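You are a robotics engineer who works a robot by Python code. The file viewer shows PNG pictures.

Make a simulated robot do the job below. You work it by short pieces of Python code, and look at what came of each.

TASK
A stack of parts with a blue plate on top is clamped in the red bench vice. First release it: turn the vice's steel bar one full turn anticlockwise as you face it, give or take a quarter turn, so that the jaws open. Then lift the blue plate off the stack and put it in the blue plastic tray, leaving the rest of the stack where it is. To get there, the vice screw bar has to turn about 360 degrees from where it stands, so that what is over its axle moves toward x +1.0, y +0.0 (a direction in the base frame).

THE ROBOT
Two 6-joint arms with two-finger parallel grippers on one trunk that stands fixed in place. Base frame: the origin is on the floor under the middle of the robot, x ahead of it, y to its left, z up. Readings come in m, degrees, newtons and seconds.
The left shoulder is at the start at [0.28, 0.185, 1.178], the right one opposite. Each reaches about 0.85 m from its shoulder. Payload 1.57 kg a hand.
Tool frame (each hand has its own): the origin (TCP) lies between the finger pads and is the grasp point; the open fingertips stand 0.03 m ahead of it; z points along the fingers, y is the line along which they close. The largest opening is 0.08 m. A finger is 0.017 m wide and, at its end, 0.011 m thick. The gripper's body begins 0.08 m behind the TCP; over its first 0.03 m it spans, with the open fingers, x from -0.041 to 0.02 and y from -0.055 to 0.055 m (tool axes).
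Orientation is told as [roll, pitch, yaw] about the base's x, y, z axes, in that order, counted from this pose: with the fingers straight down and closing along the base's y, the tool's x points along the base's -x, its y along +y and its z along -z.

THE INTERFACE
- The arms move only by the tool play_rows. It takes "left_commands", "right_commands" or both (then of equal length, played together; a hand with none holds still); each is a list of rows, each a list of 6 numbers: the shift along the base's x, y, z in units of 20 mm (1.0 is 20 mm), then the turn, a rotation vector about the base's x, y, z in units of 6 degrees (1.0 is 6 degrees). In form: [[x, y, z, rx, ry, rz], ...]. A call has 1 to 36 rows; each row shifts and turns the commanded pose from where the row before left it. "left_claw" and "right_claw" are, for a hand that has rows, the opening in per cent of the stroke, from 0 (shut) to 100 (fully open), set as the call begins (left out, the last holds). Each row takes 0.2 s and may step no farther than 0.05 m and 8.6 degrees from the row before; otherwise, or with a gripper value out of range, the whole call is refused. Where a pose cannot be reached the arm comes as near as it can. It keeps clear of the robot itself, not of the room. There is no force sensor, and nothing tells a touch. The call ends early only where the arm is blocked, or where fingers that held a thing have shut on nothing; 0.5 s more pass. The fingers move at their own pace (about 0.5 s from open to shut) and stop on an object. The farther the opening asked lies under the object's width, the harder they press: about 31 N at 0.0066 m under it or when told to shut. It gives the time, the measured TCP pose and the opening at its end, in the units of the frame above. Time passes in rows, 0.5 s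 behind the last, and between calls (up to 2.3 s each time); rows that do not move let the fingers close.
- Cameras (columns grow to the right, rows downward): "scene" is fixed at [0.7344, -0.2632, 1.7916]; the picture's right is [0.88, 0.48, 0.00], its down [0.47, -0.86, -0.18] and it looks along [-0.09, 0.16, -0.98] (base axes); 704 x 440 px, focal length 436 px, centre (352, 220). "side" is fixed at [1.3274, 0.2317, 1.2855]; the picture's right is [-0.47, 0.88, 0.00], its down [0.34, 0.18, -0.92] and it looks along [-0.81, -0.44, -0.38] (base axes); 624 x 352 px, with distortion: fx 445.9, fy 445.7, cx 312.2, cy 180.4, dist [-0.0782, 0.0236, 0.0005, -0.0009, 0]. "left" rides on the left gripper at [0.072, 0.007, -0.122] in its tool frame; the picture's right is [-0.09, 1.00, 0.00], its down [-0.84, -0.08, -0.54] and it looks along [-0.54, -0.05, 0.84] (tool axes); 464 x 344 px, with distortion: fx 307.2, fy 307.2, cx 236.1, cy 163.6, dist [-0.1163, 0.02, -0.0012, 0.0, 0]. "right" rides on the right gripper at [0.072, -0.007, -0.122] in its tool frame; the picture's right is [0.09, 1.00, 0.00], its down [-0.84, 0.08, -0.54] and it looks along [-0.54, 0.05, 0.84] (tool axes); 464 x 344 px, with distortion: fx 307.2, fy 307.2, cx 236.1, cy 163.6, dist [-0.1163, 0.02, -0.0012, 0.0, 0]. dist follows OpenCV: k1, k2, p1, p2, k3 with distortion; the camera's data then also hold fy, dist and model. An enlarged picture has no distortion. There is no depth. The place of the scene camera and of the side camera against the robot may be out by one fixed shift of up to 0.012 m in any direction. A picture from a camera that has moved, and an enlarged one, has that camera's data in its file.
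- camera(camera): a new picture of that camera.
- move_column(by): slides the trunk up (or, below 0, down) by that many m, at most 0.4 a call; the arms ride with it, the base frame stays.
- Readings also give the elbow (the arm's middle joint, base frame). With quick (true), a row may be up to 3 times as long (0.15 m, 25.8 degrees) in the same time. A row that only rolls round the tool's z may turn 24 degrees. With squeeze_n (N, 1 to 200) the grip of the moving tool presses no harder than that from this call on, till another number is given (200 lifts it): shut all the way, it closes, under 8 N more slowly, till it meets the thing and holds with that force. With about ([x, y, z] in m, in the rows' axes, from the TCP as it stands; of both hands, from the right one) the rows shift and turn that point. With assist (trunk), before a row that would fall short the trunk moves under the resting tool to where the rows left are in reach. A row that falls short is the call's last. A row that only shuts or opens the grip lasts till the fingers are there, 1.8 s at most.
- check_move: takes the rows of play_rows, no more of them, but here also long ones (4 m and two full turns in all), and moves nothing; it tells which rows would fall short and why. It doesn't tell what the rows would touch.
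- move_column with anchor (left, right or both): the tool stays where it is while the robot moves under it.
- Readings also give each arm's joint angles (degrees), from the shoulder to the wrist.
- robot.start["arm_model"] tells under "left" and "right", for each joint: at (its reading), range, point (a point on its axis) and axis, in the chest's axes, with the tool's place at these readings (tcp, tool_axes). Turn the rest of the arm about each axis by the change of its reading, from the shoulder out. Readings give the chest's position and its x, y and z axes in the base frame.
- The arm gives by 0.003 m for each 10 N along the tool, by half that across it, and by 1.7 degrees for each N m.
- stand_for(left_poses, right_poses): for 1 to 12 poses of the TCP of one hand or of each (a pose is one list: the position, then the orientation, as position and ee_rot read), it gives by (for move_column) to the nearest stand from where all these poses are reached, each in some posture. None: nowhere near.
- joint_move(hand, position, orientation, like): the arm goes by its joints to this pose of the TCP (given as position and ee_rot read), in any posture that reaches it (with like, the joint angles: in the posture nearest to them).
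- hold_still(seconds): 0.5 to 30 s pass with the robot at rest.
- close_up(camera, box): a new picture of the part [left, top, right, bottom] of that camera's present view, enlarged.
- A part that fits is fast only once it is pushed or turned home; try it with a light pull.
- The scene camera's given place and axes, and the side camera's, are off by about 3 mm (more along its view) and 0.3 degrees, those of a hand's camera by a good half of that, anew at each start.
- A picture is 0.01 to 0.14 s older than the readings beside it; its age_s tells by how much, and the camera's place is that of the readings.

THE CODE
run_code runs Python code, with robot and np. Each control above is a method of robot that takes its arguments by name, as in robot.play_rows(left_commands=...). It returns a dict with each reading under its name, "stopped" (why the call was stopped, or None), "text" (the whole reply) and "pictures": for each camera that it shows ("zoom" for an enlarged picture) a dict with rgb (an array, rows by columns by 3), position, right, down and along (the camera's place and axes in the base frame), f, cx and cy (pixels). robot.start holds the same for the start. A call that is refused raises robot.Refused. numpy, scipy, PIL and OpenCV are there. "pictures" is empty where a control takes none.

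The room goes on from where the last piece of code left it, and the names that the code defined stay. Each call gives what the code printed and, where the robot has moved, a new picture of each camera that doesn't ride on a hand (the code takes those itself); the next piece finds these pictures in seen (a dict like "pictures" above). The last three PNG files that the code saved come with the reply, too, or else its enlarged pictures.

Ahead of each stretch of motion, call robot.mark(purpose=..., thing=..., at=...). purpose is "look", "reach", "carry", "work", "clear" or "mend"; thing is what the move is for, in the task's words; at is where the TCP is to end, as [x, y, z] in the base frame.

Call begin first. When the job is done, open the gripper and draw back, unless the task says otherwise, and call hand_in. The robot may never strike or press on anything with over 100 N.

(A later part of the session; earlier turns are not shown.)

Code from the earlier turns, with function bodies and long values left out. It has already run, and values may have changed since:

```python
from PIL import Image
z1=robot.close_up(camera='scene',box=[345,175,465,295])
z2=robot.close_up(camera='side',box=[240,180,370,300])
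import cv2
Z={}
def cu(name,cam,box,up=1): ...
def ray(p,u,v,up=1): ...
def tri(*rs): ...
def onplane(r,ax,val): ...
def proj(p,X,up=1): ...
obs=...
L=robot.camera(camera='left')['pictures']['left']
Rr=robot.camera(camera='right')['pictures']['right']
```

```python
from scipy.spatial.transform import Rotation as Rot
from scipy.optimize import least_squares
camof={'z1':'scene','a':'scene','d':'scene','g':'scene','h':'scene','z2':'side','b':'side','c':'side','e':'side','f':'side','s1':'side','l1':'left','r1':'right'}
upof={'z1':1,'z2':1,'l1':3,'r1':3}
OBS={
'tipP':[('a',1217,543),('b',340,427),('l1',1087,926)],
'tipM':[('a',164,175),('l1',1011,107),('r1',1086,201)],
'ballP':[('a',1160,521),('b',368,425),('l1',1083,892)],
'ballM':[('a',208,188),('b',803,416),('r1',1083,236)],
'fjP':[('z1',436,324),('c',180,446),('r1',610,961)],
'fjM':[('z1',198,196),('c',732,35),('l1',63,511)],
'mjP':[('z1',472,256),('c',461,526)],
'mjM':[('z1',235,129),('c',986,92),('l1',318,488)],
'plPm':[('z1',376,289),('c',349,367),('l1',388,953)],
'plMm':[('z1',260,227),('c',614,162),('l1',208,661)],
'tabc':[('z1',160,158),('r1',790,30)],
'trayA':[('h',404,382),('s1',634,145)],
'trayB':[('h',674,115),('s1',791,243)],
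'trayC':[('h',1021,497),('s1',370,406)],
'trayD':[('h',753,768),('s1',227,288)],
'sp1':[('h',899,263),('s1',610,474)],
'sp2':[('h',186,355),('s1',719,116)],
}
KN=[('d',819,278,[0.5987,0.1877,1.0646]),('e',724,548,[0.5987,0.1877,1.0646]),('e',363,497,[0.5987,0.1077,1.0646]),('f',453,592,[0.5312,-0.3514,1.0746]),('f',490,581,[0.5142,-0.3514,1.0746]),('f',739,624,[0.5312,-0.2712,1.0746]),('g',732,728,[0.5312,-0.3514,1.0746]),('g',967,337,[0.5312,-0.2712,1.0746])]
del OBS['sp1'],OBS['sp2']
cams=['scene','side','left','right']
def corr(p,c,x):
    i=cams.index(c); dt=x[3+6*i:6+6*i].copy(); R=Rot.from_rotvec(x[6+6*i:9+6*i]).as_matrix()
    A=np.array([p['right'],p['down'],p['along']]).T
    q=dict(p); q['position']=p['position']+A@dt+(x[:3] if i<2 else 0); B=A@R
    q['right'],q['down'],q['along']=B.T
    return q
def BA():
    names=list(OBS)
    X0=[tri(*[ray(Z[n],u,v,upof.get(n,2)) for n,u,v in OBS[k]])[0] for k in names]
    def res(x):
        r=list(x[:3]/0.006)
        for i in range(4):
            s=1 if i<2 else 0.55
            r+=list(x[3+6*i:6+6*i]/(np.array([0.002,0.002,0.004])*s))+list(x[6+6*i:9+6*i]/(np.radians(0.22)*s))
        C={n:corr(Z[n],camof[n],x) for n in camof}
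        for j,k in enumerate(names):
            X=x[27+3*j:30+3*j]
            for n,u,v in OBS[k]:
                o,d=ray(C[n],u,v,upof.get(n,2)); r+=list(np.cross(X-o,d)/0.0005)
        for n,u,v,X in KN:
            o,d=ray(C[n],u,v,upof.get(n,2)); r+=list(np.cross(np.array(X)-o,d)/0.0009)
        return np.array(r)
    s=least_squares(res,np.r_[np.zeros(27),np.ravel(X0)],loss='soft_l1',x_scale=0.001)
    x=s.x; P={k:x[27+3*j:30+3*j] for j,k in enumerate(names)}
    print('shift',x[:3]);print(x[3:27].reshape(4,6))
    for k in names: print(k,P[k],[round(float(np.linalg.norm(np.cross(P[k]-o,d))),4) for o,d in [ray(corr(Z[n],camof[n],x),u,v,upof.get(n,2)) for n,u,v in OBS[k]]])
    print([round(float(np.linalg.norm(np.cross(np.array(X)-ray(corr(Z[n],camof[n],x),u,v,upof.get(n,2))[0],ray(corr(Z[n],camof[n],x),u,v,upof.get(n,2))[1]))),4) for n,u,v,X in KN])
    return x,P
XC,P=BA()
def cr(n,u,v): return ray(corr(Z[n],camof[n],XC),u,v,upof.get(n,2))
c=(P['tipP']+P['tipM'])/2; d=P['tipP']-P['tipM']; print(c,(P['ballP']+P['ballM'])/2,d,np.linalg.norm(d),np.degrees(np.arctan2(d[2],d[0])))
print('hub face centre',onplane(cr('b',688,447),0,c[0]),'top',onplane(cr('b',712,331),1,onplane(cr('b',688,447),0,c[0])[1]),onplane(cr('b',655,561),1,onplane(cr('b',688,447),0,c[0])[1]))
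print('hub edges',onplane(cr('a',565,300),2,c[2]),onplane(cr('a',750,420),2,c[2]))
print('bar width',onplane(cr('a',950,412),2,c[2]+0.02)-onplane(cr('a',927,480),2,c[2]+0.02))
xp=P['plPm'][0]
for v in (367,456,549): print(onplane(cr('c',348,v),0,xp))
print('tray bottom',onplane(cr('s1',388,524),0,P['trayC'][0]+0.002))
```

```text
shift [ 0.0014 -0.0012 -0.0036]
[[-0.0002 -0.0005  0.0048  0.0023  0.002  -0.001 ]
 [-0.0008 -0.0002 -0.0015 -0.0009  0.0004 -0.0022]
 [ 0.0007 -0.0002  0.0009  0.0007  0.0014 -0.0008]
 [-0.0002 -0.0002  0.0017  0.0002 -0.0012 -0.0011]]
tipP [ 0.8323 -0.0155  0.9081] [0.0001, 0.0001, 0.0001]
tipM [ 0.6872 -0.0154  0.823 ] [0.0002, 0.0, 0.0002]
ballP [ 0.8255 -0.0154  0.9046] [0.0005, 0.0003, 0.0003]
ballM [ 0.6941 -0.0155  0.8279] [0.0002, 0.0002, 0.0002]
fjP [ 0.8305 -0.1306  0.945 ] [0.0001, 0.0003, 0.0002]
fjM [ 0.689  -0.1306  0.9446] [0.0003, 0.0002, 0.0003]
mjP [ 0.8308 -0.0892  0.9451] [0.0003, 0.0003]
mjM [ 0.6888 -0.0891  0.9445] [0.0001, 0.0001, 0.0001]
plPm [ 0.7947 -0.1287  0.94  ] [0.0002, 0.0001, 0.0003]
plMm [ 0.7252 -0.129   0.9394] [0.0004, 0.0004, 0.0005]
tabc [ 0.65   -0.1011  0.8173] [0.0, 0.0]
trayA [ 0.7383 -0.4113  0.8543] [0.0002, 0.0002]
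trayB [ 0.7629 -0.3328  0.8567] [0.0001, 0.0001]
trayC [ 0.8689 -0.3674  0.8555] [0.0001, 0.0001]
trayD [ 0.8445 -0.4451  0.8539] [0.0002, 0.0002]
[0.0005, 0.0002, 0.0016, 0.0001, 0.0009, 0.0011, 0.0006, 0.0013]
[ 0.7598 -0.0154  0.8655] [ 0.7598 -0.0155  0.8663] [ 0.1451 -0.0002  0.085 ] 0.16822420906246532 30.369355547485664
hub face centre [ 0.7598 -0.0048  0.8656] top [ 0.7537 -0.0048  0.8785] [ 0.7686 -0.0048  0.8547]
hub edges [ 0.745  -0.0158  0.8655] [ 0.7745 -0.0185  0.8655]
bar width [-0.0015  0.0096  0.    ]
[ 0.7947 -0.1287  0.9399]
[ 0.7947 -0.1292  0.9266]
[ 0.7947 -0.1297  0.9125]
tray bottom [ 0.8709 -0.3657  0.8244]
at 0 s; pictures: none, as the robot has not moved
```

```python
print('face top +x',tri(cr('a',866,570),cr('b',330,345)))
print('face top -x',tri(cr('a',385,314),cr('b',582,85)))
print('face bot +x',onplane(cr('b',338,629),0,0.797))
print('hub root',onplane(cr('b',440,380),0,0.7598+0.0135))
R0=np.diag([-1.,1,-1])
def Rof(rpy): return Rot.from_euler('xyz',rpy,degrees=True).as_matrix()@R0
def rpyof(R): return Rot.from_matrix(R@R0.T).as_euler('xyz',degrees=True)
def rows_from(poses,p0,Ra):
    rows=[]
    for p,R in poses:
        rows.append(list((np.array(p)-p0)/0.02)+list(np.degrees(Rot.from_matrix(R@Ra.T).as_rotvec())/6)); p0=np.array(p);Ra=R
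    return [[float(v) for v in r] for r in rows]
def bez(pts,t):
    pts=[np.array(p,float) for p in pts]
    while len(pts)>1: pts=[a*(1-t)+b*t for a,b in zip(pts[:-1],pts[1:])]
    return pts[0]
def slerp(Ra,Rb,t): return Rot.from_rotvec(Rot.from_matrix(Rb@Ra.T).as_rotvec()*t).as_matrix()@Ra
def ease(t): t=min(max(t,0),1); return t*t*(3-2*t)
AX=np.array([0.7598,-0.0154,0.8656]); TH0=30.4
# fingers along -y, leaning 12 deg away from the shoulder
u=np.array([0.48,0,-0.31]);u/=np.linalg.norm(u); tl=np.radians(12)
zt=np.array([0,-1,0])*np.cos(tl)+u*np.sin(tl)
Rb=Rof([-90,0,0]); axv=np.cross(Rb[:,2],zt); RL=Rot.from_rotvec(axv/np.linalg.norm(axv)*tl).as_matrix()@Rb
print(RL,rpyof(RL))
RAD=0.056; PEG=0.017
def tcp_at(a,dy=0):
    a=np.radians(a); return AX+np.array([RAD*np.cos(a),dy,RAD*np.sin(a)])-PEG*RL[:,2]
A0=TH0+30
pL=np.array(robot.start['left_position']);RLs=Rof(robot.start['left_ee_rot'])
pe=tcp_at(A0); print(pe)
N=20
reach=[(bez([pL,pL+[0.08,0,-0.05],pe+[0,0.11,0],pe],ease((i+1)/N)),slerp(RLs,RL,ease((i+1)/(N-3)))) for i in range(N)]
rr=rows_from(reach,pL,RLs)
print(np.max([np.linalg.norm(r[:3])*0.02 for r in rr]),np.max([np.linalg.norm(r[3:])*6 for r in rr]))
for p,R in reach: print(p,p+0.03*R[:,2])
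circ=[(tcp_at(A0-(i+1)*372/15),RL) for i in range(15)]
print(robot.check_move(left_commands=rows_from(reach+circ,pL,RLs))['text'])
```

```text
face top +x (array([ 0.7956, -0.0356,  0.891 ]), [0.0003, 0.0003])
face top -x (array([ 0.725 , -0.0353,  0.8888]), [0.0001, 0.0001])
face bot +x [ 0.797  -0.0329  0.8533]
hub root [ 0.7733 -0.0315  0.8745]
[[-0.9846 -0.01    0.1747]
 [-0.1747  0.1128 -0.9781]
 [-0.01   -0.9936 -0.1128]] [-83.5231  -0.5706  10.059 ]
[0.7845 0.0012 0.9162]
0.02674859196498404 7.4003792444086685
[0.5919 0.1477 1.0935] [0.592  0.1473 1.0635]
[0.597  0.1476 1.0902] [0.5972 0.1459 1.0603]
[0.6051 0.1473 1.0847] [0.6055 0.1437 1.0549]
[0.6161 0.1465 1.0767] [0.6167 0.1404 1.0473]
[0.6296 0.1449 1.0662] [0.6306 0.1359 1.0376]
[0.6453 0.1422 1.0533] [0.6467 0.1301 1.0259]
[0.6627 0.1382 1.0383] [0.6645 0.1229 1.0125]
[0.6809 0.1325 1.0217] [0.6833 0.1142 0.9981]
[0.6994 0.1251 1.0042] [0.7023 0.1039 0.9831]
[0.7173 0.1157 0.9867] [0.7207 0.0921 0.9685]
[0.7339 0.1045 0.97  ] [0.7377 0.0789 0.9548]
[0.7485 0.0917 0.9549] [0.7527 0.0646 0.9428]
[0.7606 0.0775 0.9422] [0.7652 0.0494 0.9328]
[0.77   0.0626 0.9321] [0.7748 0.0338 0.9252]
[0.7767 0.0475 0.9248] [0.7818 0.0184 0.9198]
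[0.781  0.0332 0.9201] [0.7861 0.0039 0.9163]
[0.7833 0.0205 0.9176] [ 0.7885 -0.0089  0.9142]
[0.7842 0.0103 0.9165] [ 0.7895 -0.019   0.9131]
[0.7845 0.0036 0.9162] [ 0.7897 -0.0257  0.9128]
[0.7845 0.0012 0.9162] [ 0.7897 -0.0281  0.9128]
every row is in reach
at 0 s; pictures: scene, side
```

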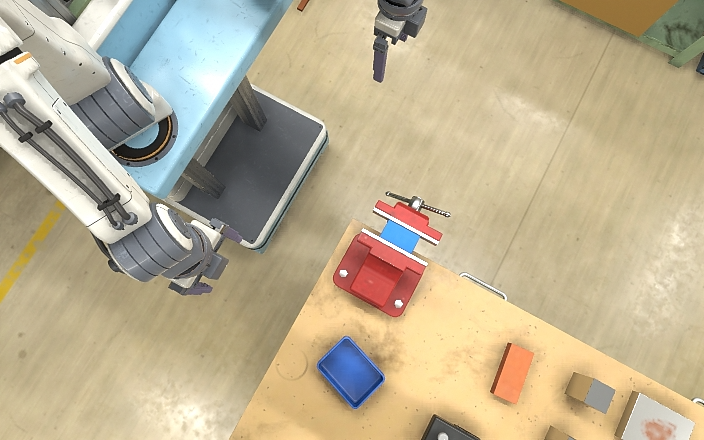

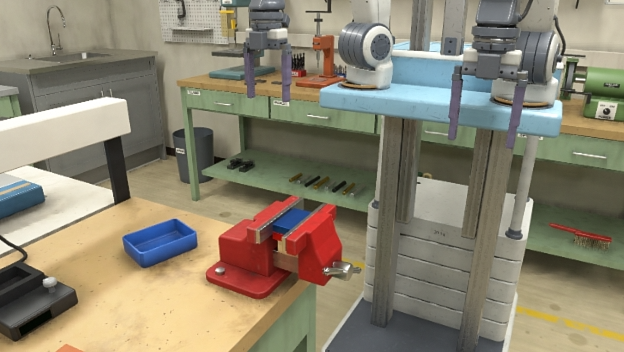

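```python
robot.mark(purpose='reach',thing="the vice's steel bar",at=[float(v) for v in pe])
r=robot.play_rows(left_commands=rr,left_claw=0); print(r['text'])
cu('a2','scene',[360,160,488,240],2)
cu('b2','side',[290,215,430,294],2)
L=robot.camera(camera='left')['pictures']['left'];Z['l2']=L
Image.fromarray(L['rgb']).resize((464*2,344*2),Image.BICUBIC).save('l2.png')
```

```text
time: 4.5
left_position: [0.7851, 0.002, 0.9146]
left_ee_rot: [-83.7, -0.6, 10.3]
left_grip_width: 0.0
left_joint angles: [4.6, 80.1, 0.0, 79.0, 93.1, 82.0, -69.6]
left_elbow: [0.6085, 0.2134, 1.2027]
right_position: [0.5228, -0.3113, 1.1044]
right_ee_rot: [0.1, 0.0, -0.1]
right_grip_width: 0.0802
right_joint angles: [27.1, 0.7, 0.0, 133.2, 0.0, 46.1, -27.1]
right_elbow: [0.3139, -0.2039, 1.5053]
left joints allow a turn about the tool's z of: [100.0, -240.0]
trunk travel left (down, up): [-0.773, 0.217]
chest position: [0.2804, -0.0007, 1.1777]
chest axes: [[1.0, 0.0, -0.0001], [0.0, 1.0, 0.0], [0.0001, 0.0, 1.0]]
a2 5.50 times; it has an f, cx and cy of its own (440, 704, 3) 2397.4 -44.0 330.0
b2 4.37 times; it has an f, cx and cy of its own (350, 624, 3) 1947.5 100.4 -151.2
at 4 s; pictures: scene, side, a2.png, b2.png, l2.png
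```

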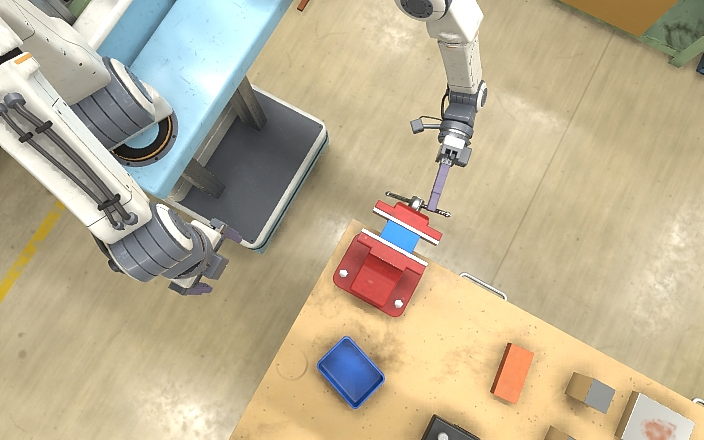

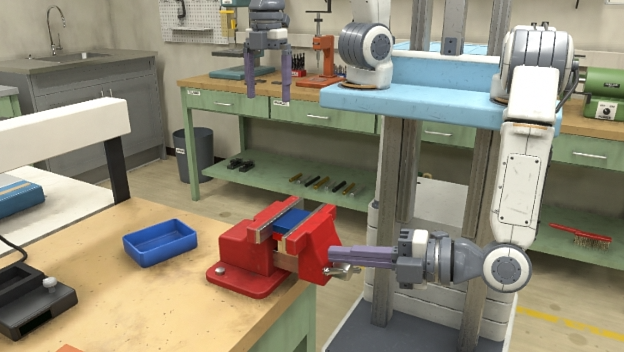

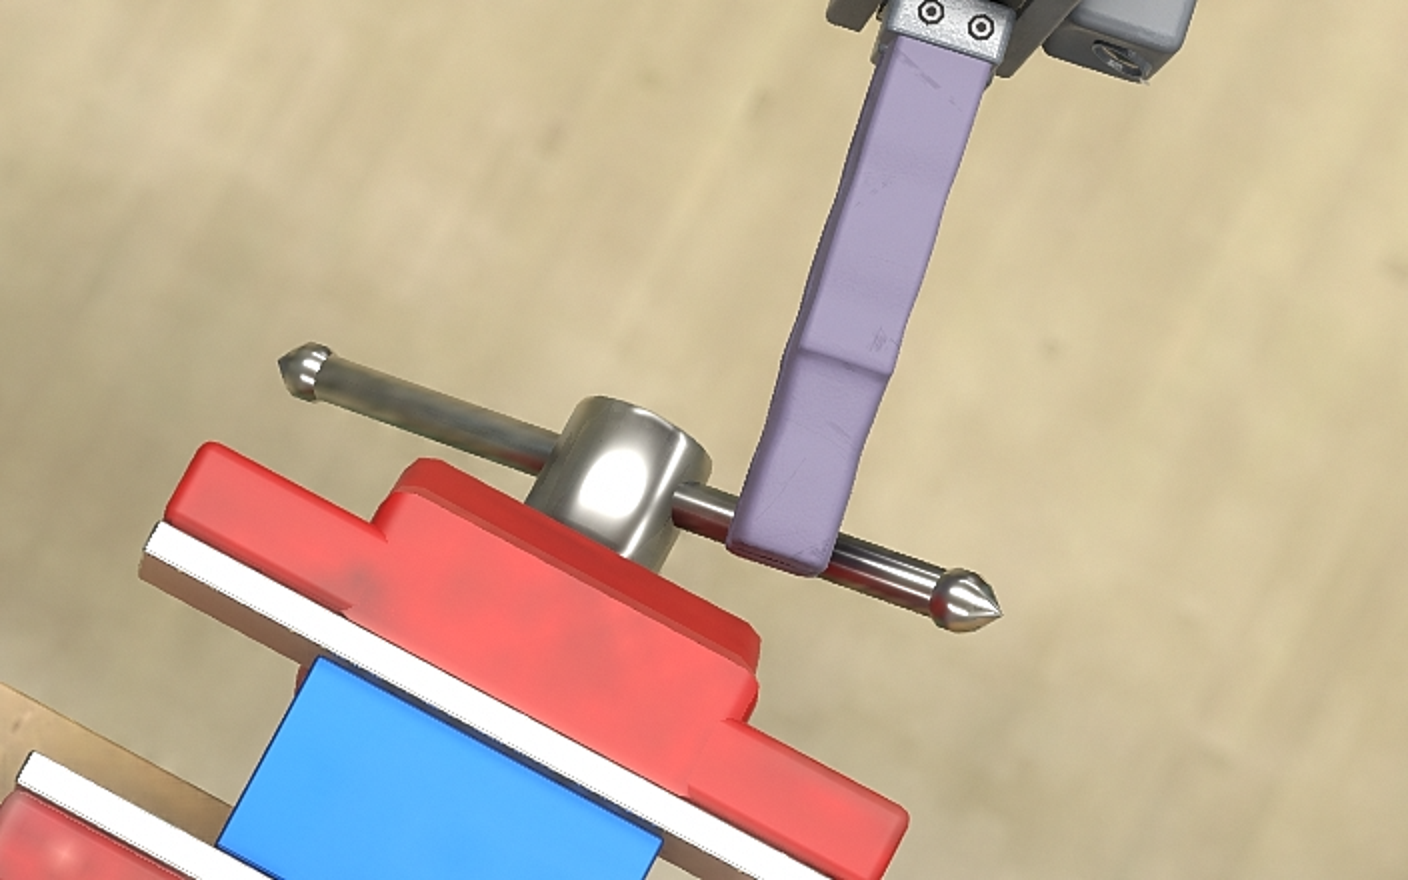

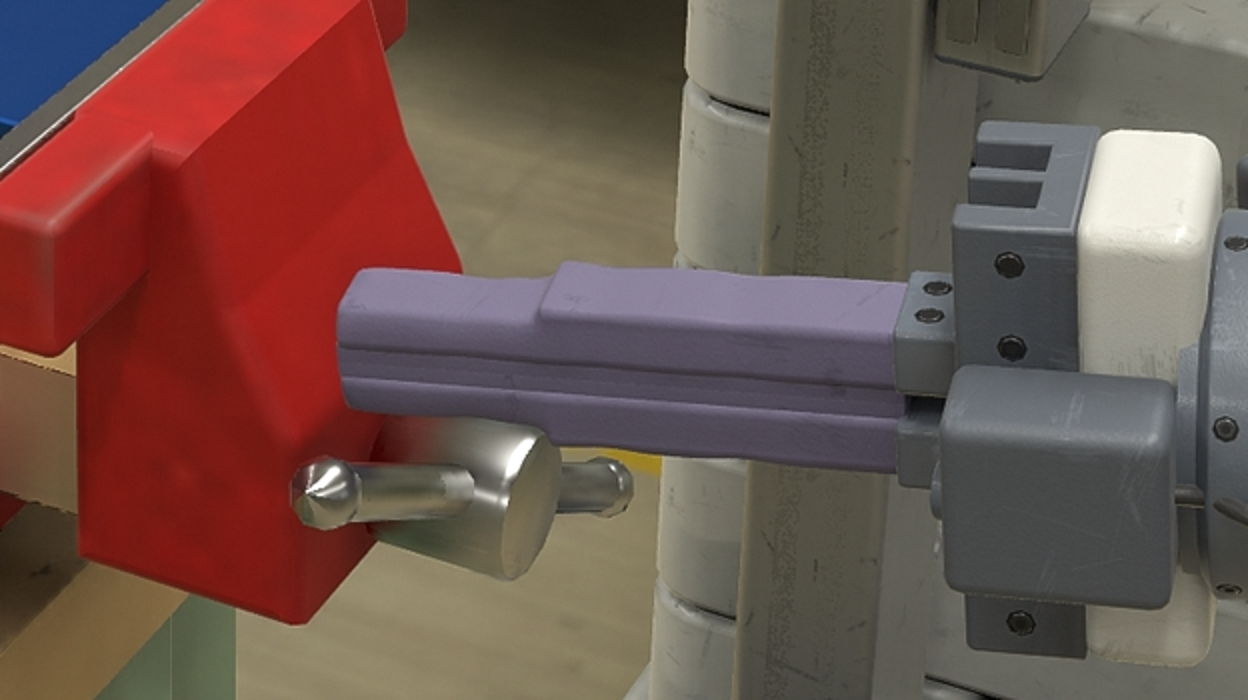

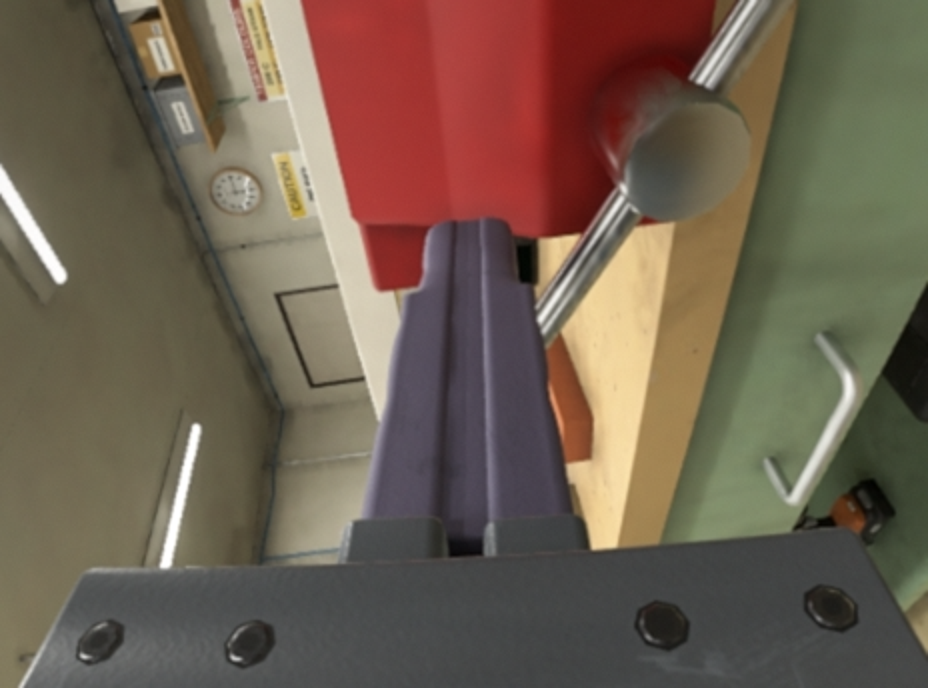

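```python
hc=onplane(ray(corr(Z['l2'],'left',XC),688,162,2),1,-0.0048); print('hub by left cam',hc)
assert np.linalg.norm((hc-AX)[[0,2]])<0.004
steps=[4,5,5,6,8]+[10]*10
ang=A0-np.cumsum(steps)
poses=[(tcp_at(a,0.003*max(0,(A0-10-a))/360),RL) for a in ang]
rows=rows_from(poses,pe,RL)
robot.mark(purpose='work',thing="the vice's steel bar",at=[float(v) for v in poses[-1][0]])
r=robot.play_rows(left_commands=rows); print(r['text'],r['stopped']); print('cmd',poses[-1][0],ang[-1])
cmdL=poses[-1][0];A1=ang[-1]
cu('a3','scene',[360,175,472,245],2)
cu('b3','side',[250,195,420,310],2)
L=robot.camera(camera='left')['pictures']['left'];Z['l3']=L
Image.fromarray(L['rgb']).resize((464*2,344*2),Image.BICUBIC).save('l3.png')
```

```text
hub by left cam [ 0.7589 -0.0048  0.8619]
time: 7.9
left_position: [0.7794, 0.0031, 0.8143]
left_ee_rot: [-83.6, -0.6, 10.3]
left_grip_width: 0.0
left_joint angles: [4.7, 98.1, 0.0, 60.2, 93.0, 82.0, -68.8]
left_elbow: [0.5991, 0.2104, 1.0943]
right_position: [0.5227, -0.3113, 1.1045]
right_ee_rot: [0.1, 0.0, -0.1]
right_grip_width: 0.0802
right_joint angles: [27.1, 0.7, 0.0, 133.2, 0.0, 46.1, -27.1]
right_elbow: [0.3139, -0.2039, 1.5053]
left joints allow a turn about the tool's z of: [100.0, -240.0]
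trunk travel left (down, up): [-0.773, 0.217]
chest position: [0.2804, -0.0007, 1.1777]
chest axes: [[1.0, 0.0, -0.0001], [0.0, 1.0, 0.0], [0.0001, 0.0, 1.0]] None
cmd [0.7782 0.0022 0.8157] -67.6
a3 6.29 times; it has an f, cx and cy of its own (440, 704, 3) 2739.8 -50.3 282.9
b3 3.01 times; it has an f, cx and cy of its own (350, 624, 3) 1340.2 242.1 -44.0
at 8 s; pictures: scene, side, a3.png, b3.png, l3.png
```

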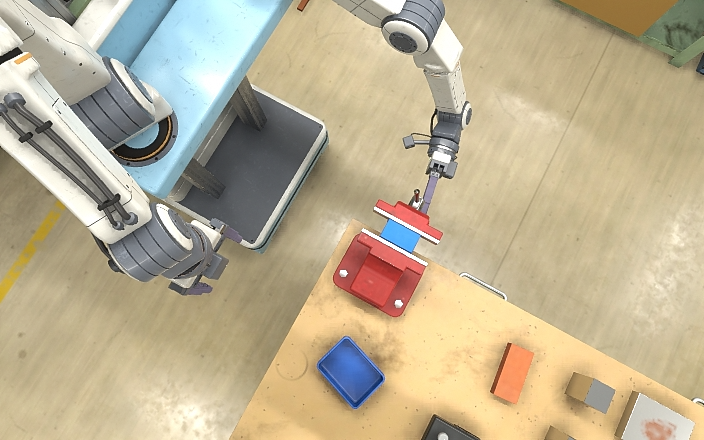

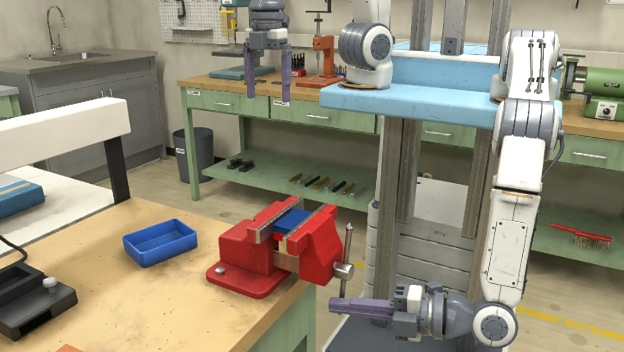

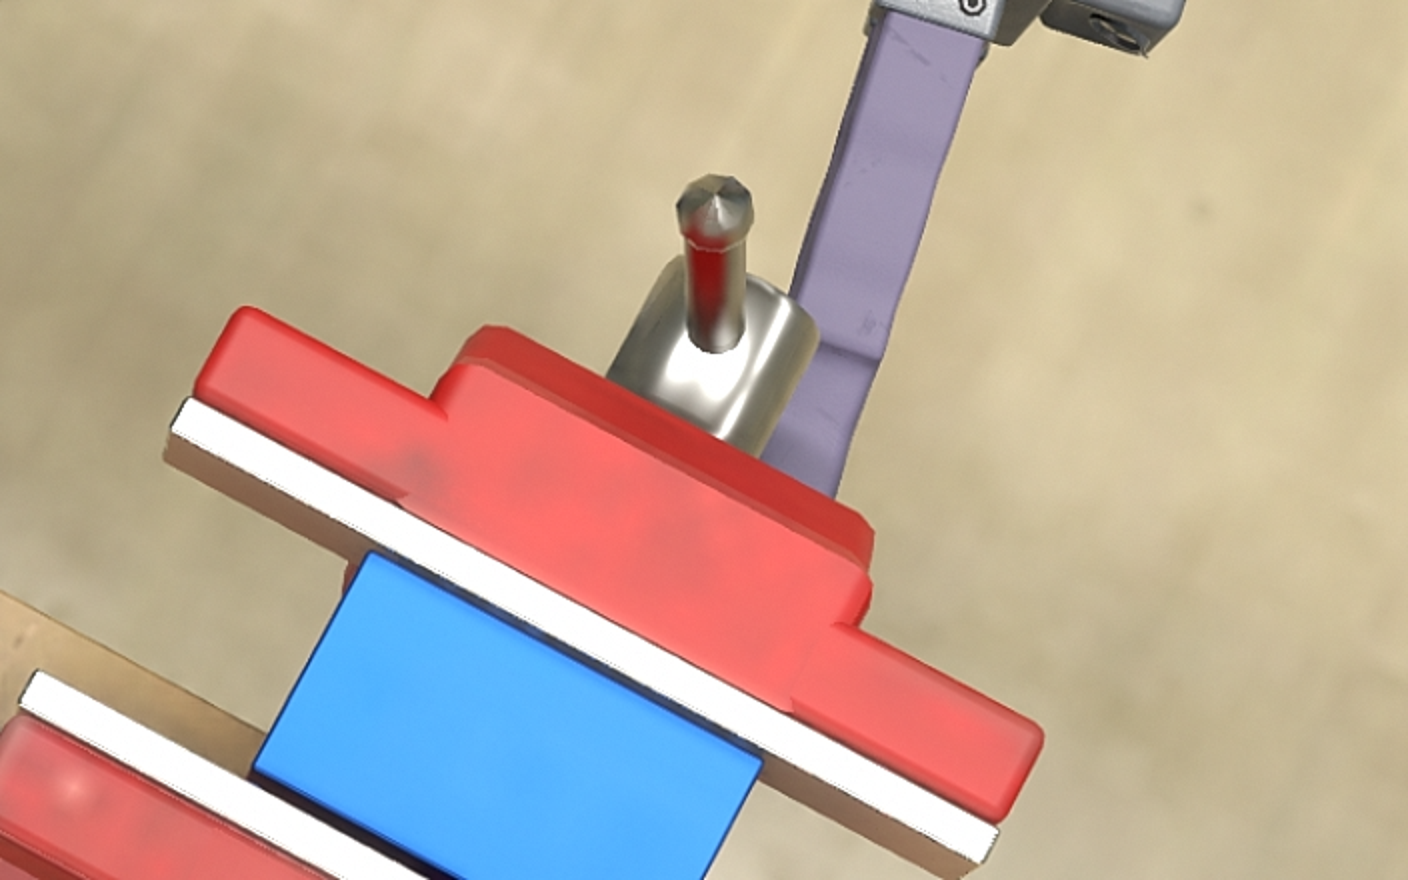

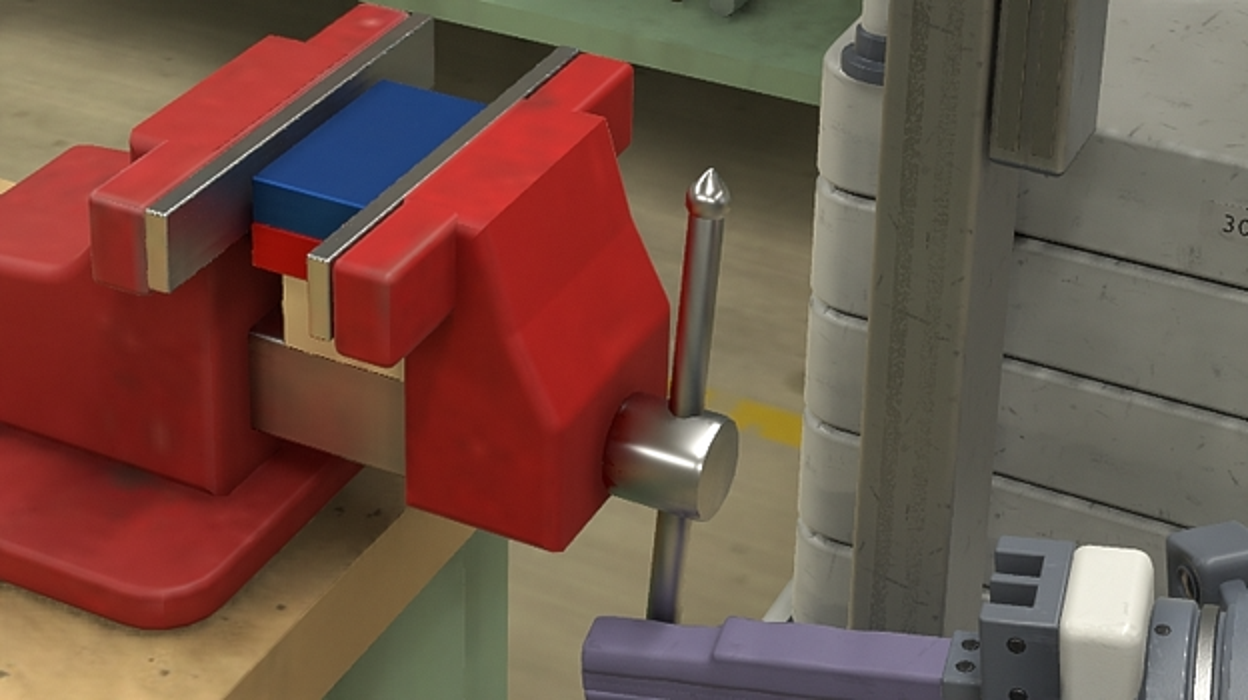

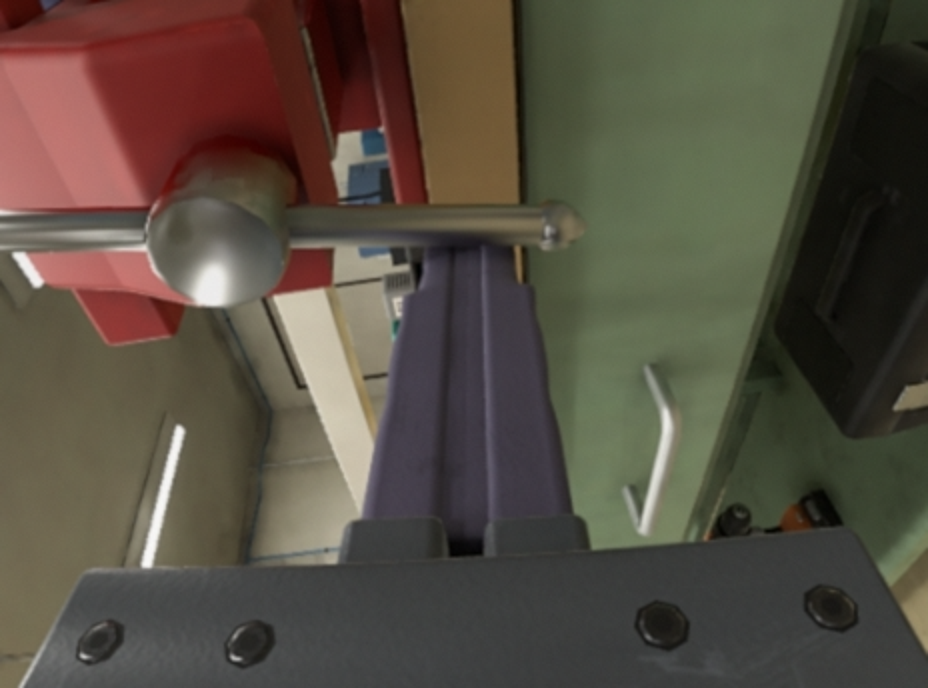

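```python
camof.update(a3='scene',b3='side',l3='left',a2='scene',b2='side',l2='left')
t,e=tri(cr('a3',716,194),cr('b3',711,167)); print(t,e,np.degrees(np.arctan2(t[2]-AX[2],t[0]-AX[0]))-180)
print('jaw now',onplane(cr('a3',170,431),2,0.945),'before',onplane(cr('a2',144,551),2,0.945))
print('plate now',onplane(cr('a3',253,767),2,0.9397),'before',onplane(cr('a2',217,846),2,0.9397))
print('plate corners',onplane(cr('a3',371,551),2,0.9397),onplane(cr('a3',760,761),2,0.9397))
print('hub by left',tri(cr('l2',688,162),cr('l3',219,248)))
```

```text
[ 0.7461 -0.0138  0.9495] [0.0003, 0.0003] -80.72106817797469
jaw now [ 0.6886 -0.0873  0.945 ] before [ 0.6887 -0.0892  0.945 ]
plate now [ 0.7249 -0.127   0.9397] before [ 0.7251 -0.129   0.9397]
plate corners [ 0.7251 -0.088   0.9397] [ 0.7937 -0.0882  0.9397]
hub by left (array([0.7561, 0.0002, 0.8643]), [0.0001, 0.0001])
at 8 s; pictures: none, as the robot has not moved
```

```python
steps=np.array([6]+[10]*22+[8,5,3.4])
ang=A1-np.cumsum(steps); print(ang[-1])
poses=[(tcp_at(a,0.001+0.006*(A1-a)/360),RL) for a in ang]
rows=rows_from(poses,cmdL,RL)
robot.mark(purpose='work',thing="the vice's steel bar",at=[float(v) for v in poses[-1][0]])
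r=robot.play_rows(left_commands=rows); print(r['text'],r['stopped']); print('cmd',poses[-1][0],ang[-1])
cmdL=poses[-1][0];A2=ang[-1]
cu('a4','scene',[355,178,475,253],2)
cu('b4','side',[250,195,420,310],2)
camof.update(a4='scene',b4='side')
```

```text
-310.0
time: 13.5
left_position: [0.7917, 0.0086, 0.913]
left_ee_rot: [-83.7, -0.6, 10.0]
left_grip_width: 0.0
left_joint angles: [5.2, 81.6, 0.0, 75.5, 92.1, 82.3, -67.6]
left_elbow: [0.6092, 0.2135, 1.1919]
right_position: [0.5228, -0.3113, 1.1044]
right_ee_rot: [0.1, 0.0, -0.1]
right_grip_width: 0.0802
right_joint angles: [27.1, 0.7, 0.0, 133.2, 0.0, 46.1, -27.1]
right_elbow: [0.3139, -0.2039, 1.5053]
left joints allow a turn about the tool's z of: [100.0, -240.0]
trunk travel left (down, up): [-0.773, 0.217]
chest position: [0.2804, -0.0007, 1.1778]
chest axes: [[1.0, 0.0, -0.0001], [0.0, 1.0, 0.0], [0.0001, 0.0, 1.0]] None
cmd [0.7928 0.0063 0.9104] -310.0
a4 5.87 times; it has an f, cx and cy of its own (440, 704, 3) 2557.2 -17.6 246.4
b4 3.01 times; it has an f, cx and cy of its own (350, 624, 3) 1340.2 242.1 -44.0
at 13 s; pictures: scene, side, a4.png, b4.png
```

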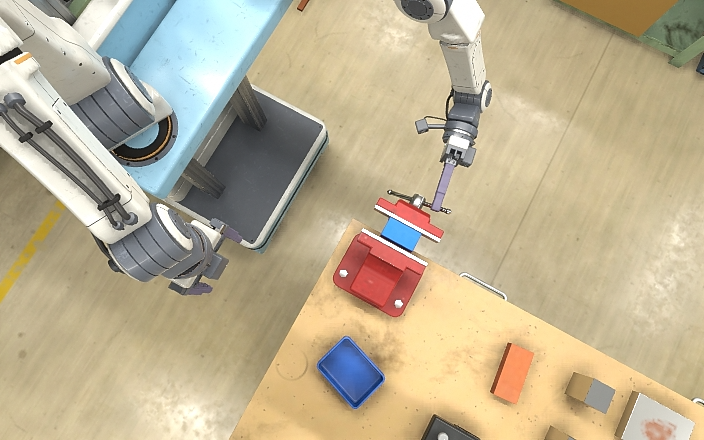

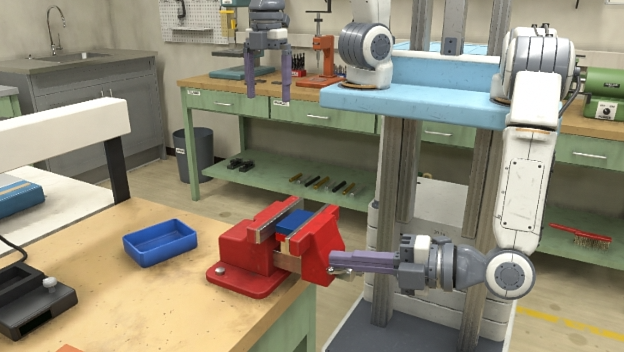

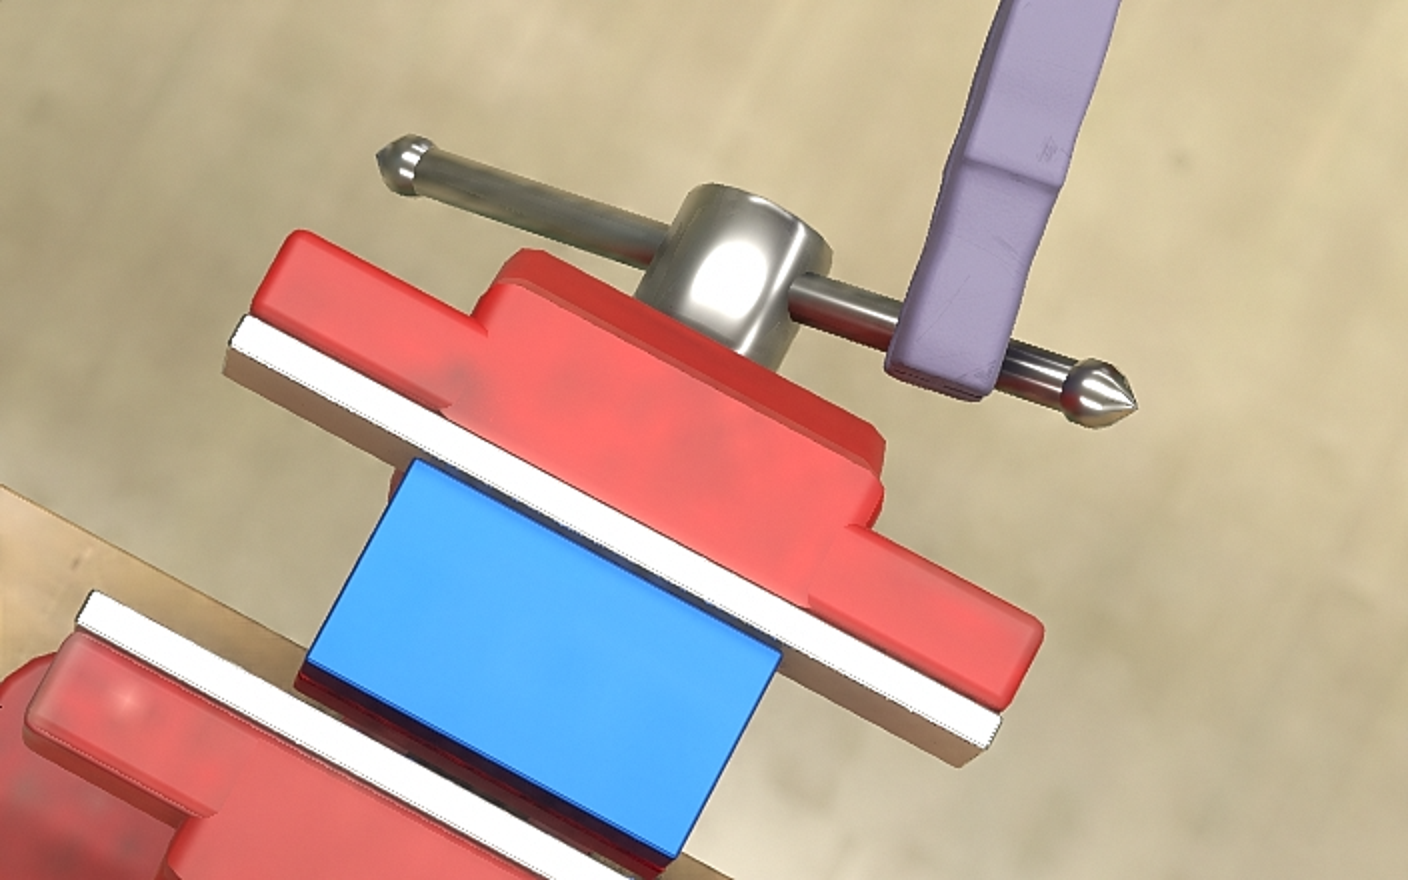

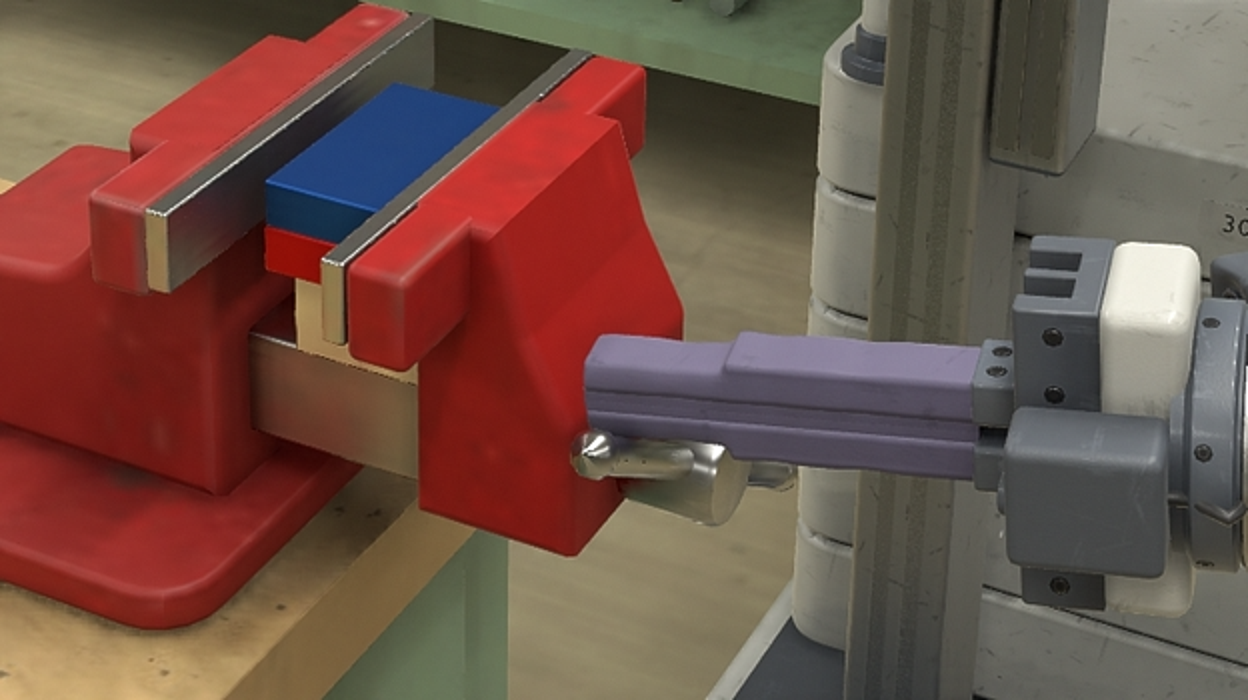

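```python
t,e=tri(cr('a4',1138,407),cr('b4',583,453)); a=np.degrees(np.arctan2(t[2]-AX[2],t[0]-AX[0])); print(t,e,'turned',360+TH0-a)
print('jaw now',onplane(cr('a4',229,346),2,0.945))
print(tri(cr('a4',306,661),cr('b4',396,83)),tri(cr('a4',678,858),cr('b4',266,180)))
PC=np.array([onplane(cr('a4',u,v),2,0.9397) for u,v in [(306,661),(678,858),(782,654),(415,458)]]);print(PC,PC.mean(0))
assert abs(a-TH0)<8
p1=cmdL+np.array([-0.010,0.045,0.012]); p2=np.array([0.72,0.15,0.96])
robot.mark(purpose='clear',thing="the vice's steel bar",at=[float(v) for v in p2])
ps=[(bez([cmdL,cmdL+[-0.005,0.004,0.008],p1],t),RL) for t in (0.25,0.5,0.75,1)]
r=robot.play_rows(left_commands=rows_from(ps,cmdL,RL)); print(r['stopped'],r['left_position'])
assert r['stopped'] is None
ps=[(p1+(p2-p1)*t,RL) for t in (0.18,0.42,0.66,0.87,1)]
r=robot.play_rows(left_commands=rows_from(ps,p1,RL),left_claw=100); print(r['text'])
cmdL=p2
```

```text
[ 0.8306 -0.0094  0.9113] [0.0001, 0.0001] turned 357.565128726175
jaw now [ 0.6886 -0.0832  0.945 ]
(array([ 0.7249, -0.123 ,  0.9394]), [0.0002, 0.0002]) (array([ 0.7945, -0.1228,  0.9405]), [0.0, 0.0])
[[ 0.725  -0.1232  0.9397]
 [ 0.7945 -0.1227  0.9397]
 [ 0.7941 -0.0839  0.9397]
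 [ 0.7248 -0.084   0.9397]] [ 0.7596 -0.1034  0.9397]
None [0.7848, 0.0525, 0.9226]
time: 16.1
left_position: [0.7225, 0.15, 0.9605]
left_ee_rot: [-83.5, -0.6, 10.1]
left_grip_width: 0.0799
left_joint angles: [24.7, 70.7, 0.0, 91.9, 74.3, 88.1, -73.7]
left_elbow: [0.57, 0.3203, 1.2533]
right_position: [0.5228, -0.3113, 1.1044]
right_ee_rot: [0.1, 0.0, -0.1]
right_grip_width: 0.0802
right_joint angles: [27.1, 0.7, 0.0, 133.2, 0.0, 46.1, -27.1]
right_elbow: [0.3139, -0.2039, 1.5053]
left joints allow a turn about the tool's z of: [90.0, -240.0]
trunk travel left (down, up): [-0.773, 0.217]
chest position: [0.2805, -0.0007, 1.1777]
chest axes: [[1.0, -0.0001, -0.0001], [0.0001, 1.0, 0.0], [0.0001, 0.0, 1.0]]
at 16 s; pictures: scene, side
```

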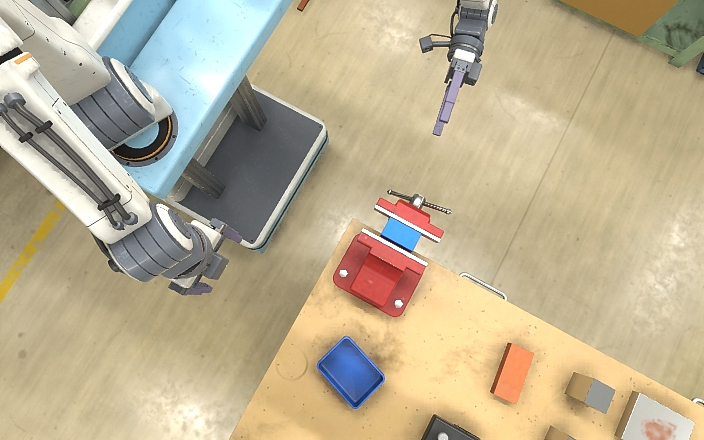

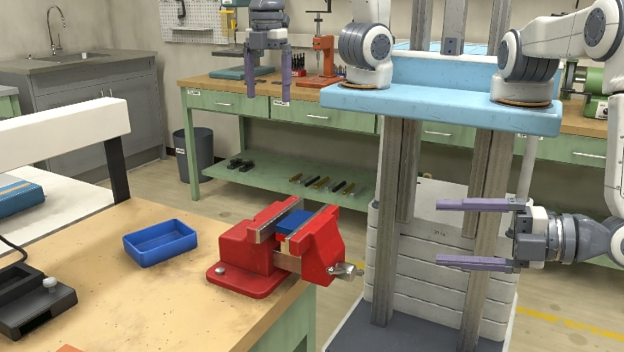

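```python
pR=np.array([0.5227,-0.3113,1.1046]);RRs=Rof([0.1,0,-0.1]); RG=Rof([0,0,90])
ph=np.array([0.7596,-0.1036,0.985])
N=18
reach=[(bez([pR,pR+[0.10,0.09,0],ph+[0,0,0.09],ph],ease((i+1)/N)),slerp(RRs,RG,ease((i+1)/(N-1)))) for i in range(N)]
rr=rows_from(reach,pR,RRs)
print(np.max([np.linalg.norm(r[:3])*0.02 for r in rr]),np.max([np.linalg.norm(r[3:])*6 for r in rr]))
TC=np.mean([P['tray'+k] for k in 'ABCD'],0); dl=(P['trayC']+P['trayD']-P['trayA']-P['trayB'])/2; ty=np.degrees(np.arctan2(dl[1],dl[0])); print(TC,ty)
RT=Rof([0,0,90+ty])
more=[(ph-[0,0,0.026],RG),(ph+[0,0,0.03],RG),(np.array([TC[0],TC[1],0.98]),RT),(np.array([TC[0],TC[1],0.853]),RT)]
ck=robot.check_move(right_commands=rows_from(reach+more,pR,RRs))['text'];print(ck)
assert 'every row is in reach' in ck
robot.mark(purpose='reach',thing='the blue plate',at=[0.7596,-0.1036,0.959])
r=robot.play_rows(right_commands=rr,right_claw=100); print(r['text'],r['stopped'])
cmdR=ph.copy()
cu('b5','side',[235,175,360,245],2)
cu('a5','scene',[355,195,451,255],2)
Rr=robot.camera(camera='right')['pictures']['right'];Z['r5']=Rr
Image.fromarray(Rr['rgb']).resize((464*3,344*3),Image.BICUBIC).save('r5.png')
camof.update(a5='scene',b5='side',r5='right');upof['r5']=3
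```

```text
0.03387109340127783 7.940834288670533
[ 0.8036 -0.3891  0.8551] -17.850808177942255
every row is in reach
time: 20.0
left_position: [0.7228, 0.1501, 0.9606]
left_ee_rot: [-83.5, -0.6, 10.1]
left_grip_width: 0.0799
left_joint angles: [24.6, 70.7, 0.0, 91.7, 74.3, 88.1, -73.6]
left_elbow: [0.57, 0.3203, 1.2533]
right_position: [0.7602, -0.1036, 0.9839]
right_ee_rot: [-0.2, -0.1, 90.0]
right_grip_width: 0.0802
right_joint angles: [-9.7, 44.1, 0.0, 90.5, 0.0, 45.1, -80.5]
right_elbow: [0.5321, -0.1409, 1.3895]
right joints allow a turn about the tool's z of: [250.0, -90.0]
trunk travel left (down, up): [-0.773, 0.217]
chest position: [0.2805, -0.0006, 1.1777]
chest axes: [[1.0, 0.0, -0.0001], [0.0, 1.0, 0.0], [0.0001, 0.0, 1.0]] None
b5 4.98 times; it has an f, cx and cy of its own (350, 624, 3) 2220.2 385.4 27.2
a5 7.33 times; it has an f, cx and cy of its own (440, 704, 3) 3196.5 -22.0 183.3
at 20 s; pictures: scene, side, b5.png, a5.png, r5.png
```

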